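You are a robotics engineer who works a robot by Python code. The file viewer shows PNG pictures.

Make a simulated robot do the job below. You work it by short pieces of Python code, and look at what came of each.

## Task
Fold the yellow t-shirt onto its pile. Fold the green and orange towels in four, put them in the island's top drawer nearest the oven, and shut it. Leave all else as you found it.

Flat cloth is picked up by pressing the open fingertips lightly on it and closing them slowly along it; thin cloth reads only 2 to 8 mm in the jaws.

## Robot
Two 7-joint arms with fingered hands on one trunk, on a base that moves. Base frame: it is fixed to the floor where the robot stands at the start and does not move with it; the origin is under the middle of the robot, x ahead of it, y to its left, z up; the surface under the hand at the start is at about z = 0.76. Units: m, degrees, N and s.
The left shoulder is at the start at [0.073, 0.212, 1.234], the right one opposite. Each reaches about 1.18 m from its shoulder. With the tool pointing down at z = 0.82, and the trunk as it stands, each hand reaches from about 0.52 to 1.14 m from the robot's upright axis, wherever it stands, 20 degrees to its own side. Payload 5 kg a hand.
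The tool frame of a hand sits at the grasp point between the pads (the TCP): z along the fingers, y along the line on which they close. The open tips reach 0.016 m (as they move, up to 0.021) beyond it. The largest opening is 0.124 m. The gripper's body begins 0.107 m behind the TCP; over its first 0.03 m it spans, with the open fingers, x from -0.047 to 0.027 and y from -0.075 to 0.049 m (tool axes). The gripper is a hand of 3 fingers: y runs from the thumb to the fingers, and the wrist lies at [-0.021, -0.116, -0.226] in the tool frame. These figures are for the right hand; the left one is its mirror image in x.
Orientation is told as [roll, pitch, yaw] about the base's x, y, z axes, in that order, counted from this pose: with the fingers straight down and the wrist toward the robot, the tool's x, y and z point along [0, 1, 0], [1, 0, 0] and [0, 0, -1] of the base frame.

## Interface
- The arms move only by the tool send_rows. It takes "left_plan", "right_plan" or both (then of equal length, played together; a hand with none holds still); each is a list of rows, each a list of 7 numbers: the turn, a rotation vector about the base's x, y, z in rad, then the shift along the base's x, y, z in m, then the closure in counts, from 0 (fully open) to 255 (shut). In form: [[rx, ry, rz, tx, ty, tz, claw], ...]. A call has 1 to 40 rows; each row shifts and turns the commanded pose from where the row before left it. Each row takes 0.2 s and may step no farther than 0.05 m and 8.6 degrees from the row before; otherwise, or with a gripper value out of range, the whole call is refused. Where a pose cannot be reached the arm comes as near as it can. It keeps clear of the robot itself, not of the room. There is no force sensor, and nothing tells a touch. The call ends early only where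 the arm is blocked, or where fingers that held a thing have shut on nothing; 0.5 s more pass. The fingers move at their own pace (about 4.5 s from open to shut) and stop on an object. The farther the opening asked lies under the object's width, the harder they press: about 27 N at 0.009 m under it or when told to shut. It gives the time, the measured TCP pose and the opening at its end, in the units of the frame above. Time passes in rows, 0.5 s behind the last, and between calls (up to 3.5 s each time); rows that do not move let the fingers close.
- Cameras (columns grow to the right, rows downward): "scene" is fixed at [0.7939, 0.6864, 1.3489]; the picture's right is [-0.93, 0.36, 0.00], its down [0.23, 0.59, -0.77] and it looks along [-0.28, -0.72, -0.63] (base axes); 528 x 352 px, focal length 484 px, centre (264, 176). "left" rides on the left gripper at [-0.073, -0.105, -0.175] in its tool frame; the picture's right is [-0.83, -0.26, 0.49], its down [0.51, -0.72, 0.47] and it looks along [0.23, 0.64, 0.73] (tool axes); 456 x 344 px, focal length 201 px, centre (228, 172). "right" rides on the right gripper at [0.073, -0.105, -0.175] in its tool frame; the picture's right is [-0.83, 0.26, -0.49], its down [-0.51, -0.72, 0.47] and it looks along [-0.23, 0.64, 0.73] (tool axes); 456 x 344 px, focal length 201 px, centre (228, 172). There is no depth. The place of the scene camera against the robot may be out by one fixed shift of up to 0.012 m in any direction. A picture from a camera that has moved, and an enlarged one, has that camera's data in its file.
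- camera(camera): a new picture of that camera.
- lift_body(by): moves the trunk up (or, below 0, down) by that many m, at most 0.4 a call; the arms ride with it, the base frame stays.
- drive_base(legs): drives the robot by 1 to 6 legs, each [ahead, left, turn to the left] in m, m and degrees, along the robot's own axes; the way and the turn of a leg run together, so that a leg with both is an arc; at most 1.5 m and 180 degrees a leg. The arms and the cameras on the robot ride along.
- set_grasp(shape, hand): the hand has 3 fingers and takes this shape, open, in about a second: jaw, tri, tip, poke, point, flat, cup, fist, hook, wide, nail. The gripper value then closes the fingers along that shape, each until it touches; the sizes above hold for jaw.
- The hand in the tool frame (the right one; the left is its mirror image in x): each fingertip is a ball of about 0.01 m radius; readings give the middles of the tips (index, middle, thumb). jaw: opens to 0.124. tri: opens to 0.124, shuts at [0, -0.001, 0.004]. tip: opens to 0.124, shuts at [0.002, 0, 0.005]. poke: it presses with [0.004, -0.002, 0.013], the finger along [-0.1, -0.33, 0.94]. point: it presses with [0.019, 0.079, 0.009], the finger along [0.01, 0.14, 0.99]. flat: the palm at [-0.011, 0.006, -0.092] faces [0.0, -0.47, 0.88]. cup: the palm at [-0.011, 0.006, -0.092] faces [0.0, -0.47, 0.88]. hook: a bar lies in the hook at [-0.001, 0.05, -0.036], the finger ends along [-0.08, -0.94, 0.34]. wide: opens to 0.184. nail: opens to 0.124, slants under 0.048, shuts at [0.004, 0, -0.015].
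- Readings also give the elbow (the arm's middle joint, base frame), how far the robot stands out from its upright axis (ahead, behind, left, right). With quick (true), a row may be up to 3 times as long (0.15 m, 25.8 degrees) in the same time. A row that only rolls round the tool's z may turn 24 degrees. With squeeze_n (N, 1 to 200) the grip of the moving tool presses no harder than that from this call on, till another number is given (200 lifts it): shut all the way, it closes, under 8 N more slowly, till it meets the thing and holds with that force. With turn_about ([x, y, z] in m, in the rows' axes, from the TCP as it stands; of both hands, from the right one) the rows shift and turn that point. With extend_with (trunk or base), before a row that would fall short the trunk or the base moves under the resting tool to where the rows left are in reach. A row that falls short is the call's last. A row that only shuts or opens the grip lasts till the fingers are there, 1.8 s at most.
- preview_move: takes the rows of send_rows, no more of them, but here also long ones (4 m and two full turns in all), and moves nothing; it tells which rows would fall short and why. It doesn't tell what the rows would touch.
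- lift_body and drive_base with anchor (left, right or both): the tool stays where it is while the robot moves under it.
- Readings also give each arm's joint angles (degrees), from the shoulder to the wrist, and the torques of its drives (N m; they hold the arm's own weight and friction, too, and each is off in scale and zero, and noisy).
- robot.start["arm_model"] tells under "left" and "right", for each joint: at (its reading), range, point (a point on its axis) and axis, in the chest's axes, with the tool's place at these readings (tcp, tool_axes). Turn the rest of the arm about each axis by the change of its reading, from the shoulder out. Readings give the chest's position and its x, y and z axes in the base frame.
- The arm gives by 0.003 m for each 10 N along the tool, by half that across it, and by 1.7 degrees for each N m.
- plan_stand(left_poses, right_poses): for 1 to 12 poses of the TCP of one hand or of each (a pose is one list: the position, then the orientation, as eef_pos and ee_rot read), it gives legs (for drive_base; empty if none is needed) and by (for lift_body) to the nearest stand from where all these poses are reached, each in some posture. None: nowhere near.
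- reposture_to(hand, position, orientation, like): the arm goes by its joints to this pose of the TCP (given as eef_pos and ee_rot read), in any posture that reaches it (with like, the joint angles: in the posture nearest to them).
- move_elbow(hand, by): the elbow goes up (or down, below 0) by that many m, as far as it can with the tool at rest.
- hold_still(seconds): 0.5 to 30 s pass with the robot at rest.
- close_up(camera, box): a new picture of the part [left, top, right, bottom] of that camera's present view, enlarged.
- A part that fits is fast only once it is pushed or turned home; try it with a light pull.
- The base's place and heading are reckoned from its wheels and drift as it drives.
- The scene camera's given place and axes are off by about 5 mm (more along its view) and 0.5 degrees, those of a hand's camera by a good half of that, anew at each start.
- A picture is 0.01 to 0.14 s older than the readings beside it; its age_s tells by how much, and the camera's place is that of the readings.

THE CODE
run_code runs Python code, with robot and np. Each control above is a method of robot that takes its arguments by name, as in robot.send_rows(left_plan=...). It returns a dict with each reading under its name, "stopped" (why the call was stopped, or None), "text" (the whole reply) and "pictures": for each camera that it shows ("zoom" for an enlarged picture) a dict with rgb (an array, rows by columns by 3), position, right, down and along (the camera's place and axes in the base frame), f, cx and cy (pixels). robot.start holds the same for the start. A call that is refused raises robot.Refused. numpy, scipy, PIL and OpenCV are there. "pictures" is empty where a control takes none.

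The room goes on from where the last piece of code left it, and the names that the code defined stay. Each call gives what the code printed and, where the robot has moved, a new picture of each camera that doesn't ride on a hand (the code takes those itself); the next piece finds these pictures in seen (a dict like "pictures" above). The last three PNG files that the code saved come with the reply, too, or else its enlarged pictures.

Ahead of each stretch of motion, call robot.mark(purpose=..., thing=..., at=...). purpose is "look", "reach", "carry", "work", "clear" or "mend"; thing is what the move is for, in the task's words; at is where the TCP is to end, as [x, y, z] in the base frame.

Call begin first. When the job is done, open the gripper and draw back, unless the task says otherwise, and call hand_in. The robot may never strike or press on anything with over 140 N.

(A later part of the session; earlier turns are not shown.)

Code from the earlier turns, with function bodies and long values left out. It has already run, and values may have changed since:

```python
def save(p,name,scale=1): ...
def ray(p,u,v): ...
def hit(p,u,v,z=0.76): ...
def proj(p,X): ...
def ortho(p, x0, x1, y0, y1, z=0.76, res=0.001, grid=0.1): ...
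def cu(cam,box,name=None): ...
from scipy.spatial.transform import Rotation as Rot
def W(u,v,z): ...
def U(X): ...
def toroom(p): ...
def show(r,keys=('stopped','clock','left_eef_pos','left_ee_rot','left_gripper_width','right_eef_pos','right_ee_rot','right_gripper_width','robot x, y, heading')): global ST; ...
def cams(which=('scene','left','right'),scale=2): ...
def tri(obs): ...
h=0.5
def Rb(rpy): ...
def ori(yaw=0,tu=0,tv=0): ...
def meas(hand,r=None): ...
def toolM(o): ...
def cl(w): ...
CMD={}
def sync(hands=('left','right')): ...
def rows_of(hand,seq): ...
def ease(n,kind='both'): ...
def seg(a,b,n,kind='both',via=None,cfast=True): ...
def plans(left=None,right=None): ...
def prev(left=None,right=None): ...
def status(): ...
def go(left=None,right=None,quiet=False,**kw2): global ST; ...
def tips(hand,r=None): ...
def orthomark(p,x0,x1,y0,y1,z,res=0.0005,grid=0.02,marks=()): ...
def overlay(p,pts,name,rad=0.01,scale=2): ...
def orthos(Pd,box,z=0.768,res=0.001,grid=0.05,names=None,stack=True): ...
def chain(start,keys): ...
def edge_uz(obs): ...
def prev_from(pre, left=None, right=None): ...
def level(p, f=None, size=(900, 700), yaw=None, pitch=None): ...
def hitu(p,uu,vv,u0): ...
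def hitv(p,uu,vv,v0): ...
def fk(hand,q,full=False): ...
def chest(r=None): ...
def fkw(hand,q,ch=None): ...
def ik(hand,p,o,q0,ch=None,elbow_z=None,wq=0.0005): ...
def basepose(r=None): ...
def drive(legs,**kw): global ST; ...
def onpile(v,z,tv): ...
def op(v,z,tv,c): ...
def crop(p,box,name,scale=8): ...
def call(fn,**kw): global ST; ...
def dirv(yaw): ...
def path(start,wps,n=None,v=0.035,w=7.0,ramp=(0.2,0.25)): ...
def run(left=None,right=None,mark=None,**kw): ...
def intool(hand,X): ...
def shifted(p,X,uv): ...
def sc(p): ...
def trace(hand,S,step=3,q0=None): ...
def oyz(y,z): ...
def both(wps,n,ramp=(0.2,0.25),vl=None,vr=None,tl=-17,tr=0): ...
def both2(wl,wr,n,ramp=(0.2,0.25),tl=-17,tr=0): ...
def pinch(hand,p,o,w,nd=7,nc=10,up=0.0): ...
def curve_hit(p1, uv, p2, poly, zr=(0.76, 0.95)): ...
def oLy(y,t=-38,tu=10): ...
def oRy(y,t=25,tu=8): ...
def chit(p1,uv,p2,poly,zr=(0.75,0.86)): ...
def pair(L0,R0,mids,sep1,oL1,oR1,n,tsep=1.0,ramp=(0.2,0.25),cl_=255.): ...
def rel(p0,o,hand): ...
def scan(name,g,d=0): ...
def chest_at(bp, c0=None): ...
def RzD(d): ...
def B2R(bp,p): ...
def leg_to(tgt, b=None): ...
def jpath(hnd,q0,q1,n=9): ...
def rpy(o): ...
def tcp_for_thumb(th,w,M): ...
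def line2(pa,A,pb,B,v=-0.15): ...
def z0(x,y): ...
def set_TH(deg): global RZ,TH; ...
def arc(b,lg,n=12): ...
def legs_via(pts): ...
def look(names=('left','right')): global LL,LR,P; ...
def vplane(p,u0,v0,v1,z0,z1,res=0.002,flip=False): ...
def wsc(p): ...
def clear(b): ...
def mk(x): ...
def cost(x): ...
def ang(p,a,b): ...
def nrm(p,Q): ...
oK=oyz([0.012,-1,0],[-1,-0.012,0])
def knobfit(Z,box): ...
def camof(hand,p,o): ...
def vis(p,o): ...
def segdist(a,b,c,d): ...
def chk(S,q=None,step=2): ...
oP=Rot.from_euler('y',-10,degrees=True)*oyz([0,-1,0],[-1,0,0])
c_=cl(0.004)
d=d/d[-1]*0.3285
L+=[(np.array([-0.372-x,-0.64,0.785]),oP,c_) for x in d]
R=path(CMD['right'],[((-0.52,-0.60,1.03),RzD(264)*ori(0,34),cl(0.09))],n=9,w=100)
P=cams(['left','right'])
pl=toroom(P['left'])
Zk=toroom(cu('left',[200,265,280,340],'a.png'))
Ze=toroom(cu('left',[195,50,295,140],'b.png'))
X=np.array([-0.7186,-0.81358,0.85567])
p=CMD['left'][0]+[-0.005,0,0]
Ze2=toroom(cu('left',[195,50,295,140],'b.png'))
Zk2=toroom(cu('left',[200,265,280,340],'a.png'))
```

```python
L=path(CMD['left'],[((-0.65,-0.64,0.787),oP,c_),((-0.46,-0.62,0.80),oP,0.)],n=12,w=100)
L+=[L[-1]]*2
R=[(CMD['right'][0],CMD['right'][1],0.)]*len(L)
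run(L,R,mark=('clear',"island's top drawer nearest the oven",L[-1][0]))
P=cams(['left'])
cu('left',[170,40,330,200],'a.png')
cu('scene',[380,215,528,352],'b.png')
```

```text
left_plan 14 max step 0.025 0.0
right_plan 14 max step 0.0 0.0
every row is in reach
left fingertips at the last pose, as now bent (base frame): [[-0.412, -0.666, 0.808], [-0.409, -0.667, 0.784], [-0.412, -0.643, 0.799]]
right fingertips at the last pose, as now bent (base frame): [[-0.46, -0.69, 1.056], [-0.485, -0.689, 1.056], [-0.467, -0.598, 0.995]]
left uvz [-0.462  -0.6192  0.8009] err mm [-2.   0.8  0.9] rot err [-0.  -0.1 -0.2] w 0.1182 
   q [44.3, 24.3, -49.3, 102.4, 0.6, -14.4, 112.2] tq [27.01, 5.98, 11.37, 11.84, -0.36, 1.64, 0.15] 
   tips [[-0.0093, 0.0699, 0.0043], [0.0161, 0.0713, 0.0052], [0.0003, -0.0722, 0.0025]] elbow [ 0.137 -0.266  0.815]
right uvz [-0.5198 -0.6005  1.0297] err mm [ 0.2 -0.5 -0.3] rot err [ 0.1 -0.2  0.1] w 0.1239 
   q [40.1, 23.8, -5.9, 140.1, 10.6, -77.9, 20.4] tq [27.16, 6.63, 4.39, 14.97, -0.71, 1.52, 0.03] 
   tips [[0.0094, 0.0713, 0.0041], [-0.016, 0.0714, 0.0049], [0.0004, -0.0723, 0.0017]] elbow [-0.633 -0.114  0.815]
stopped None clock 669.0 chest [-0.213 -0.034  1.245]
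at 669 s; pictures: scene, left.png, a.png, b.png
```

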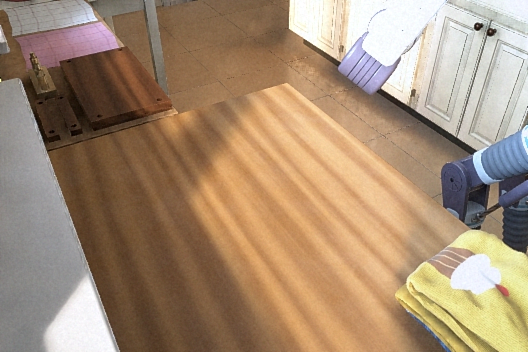

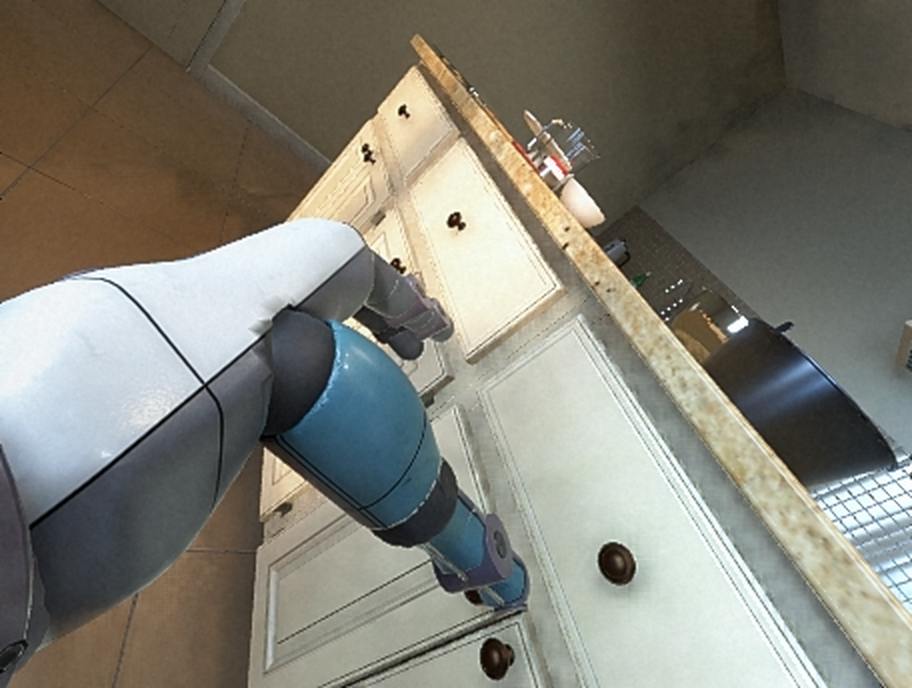

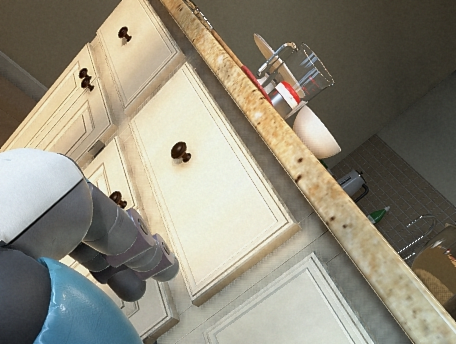

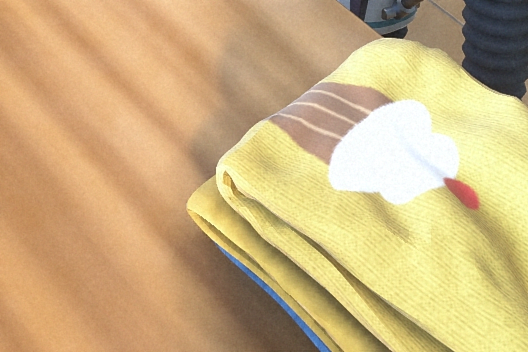

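Request:
hand_in()

```text
Handed in.
```

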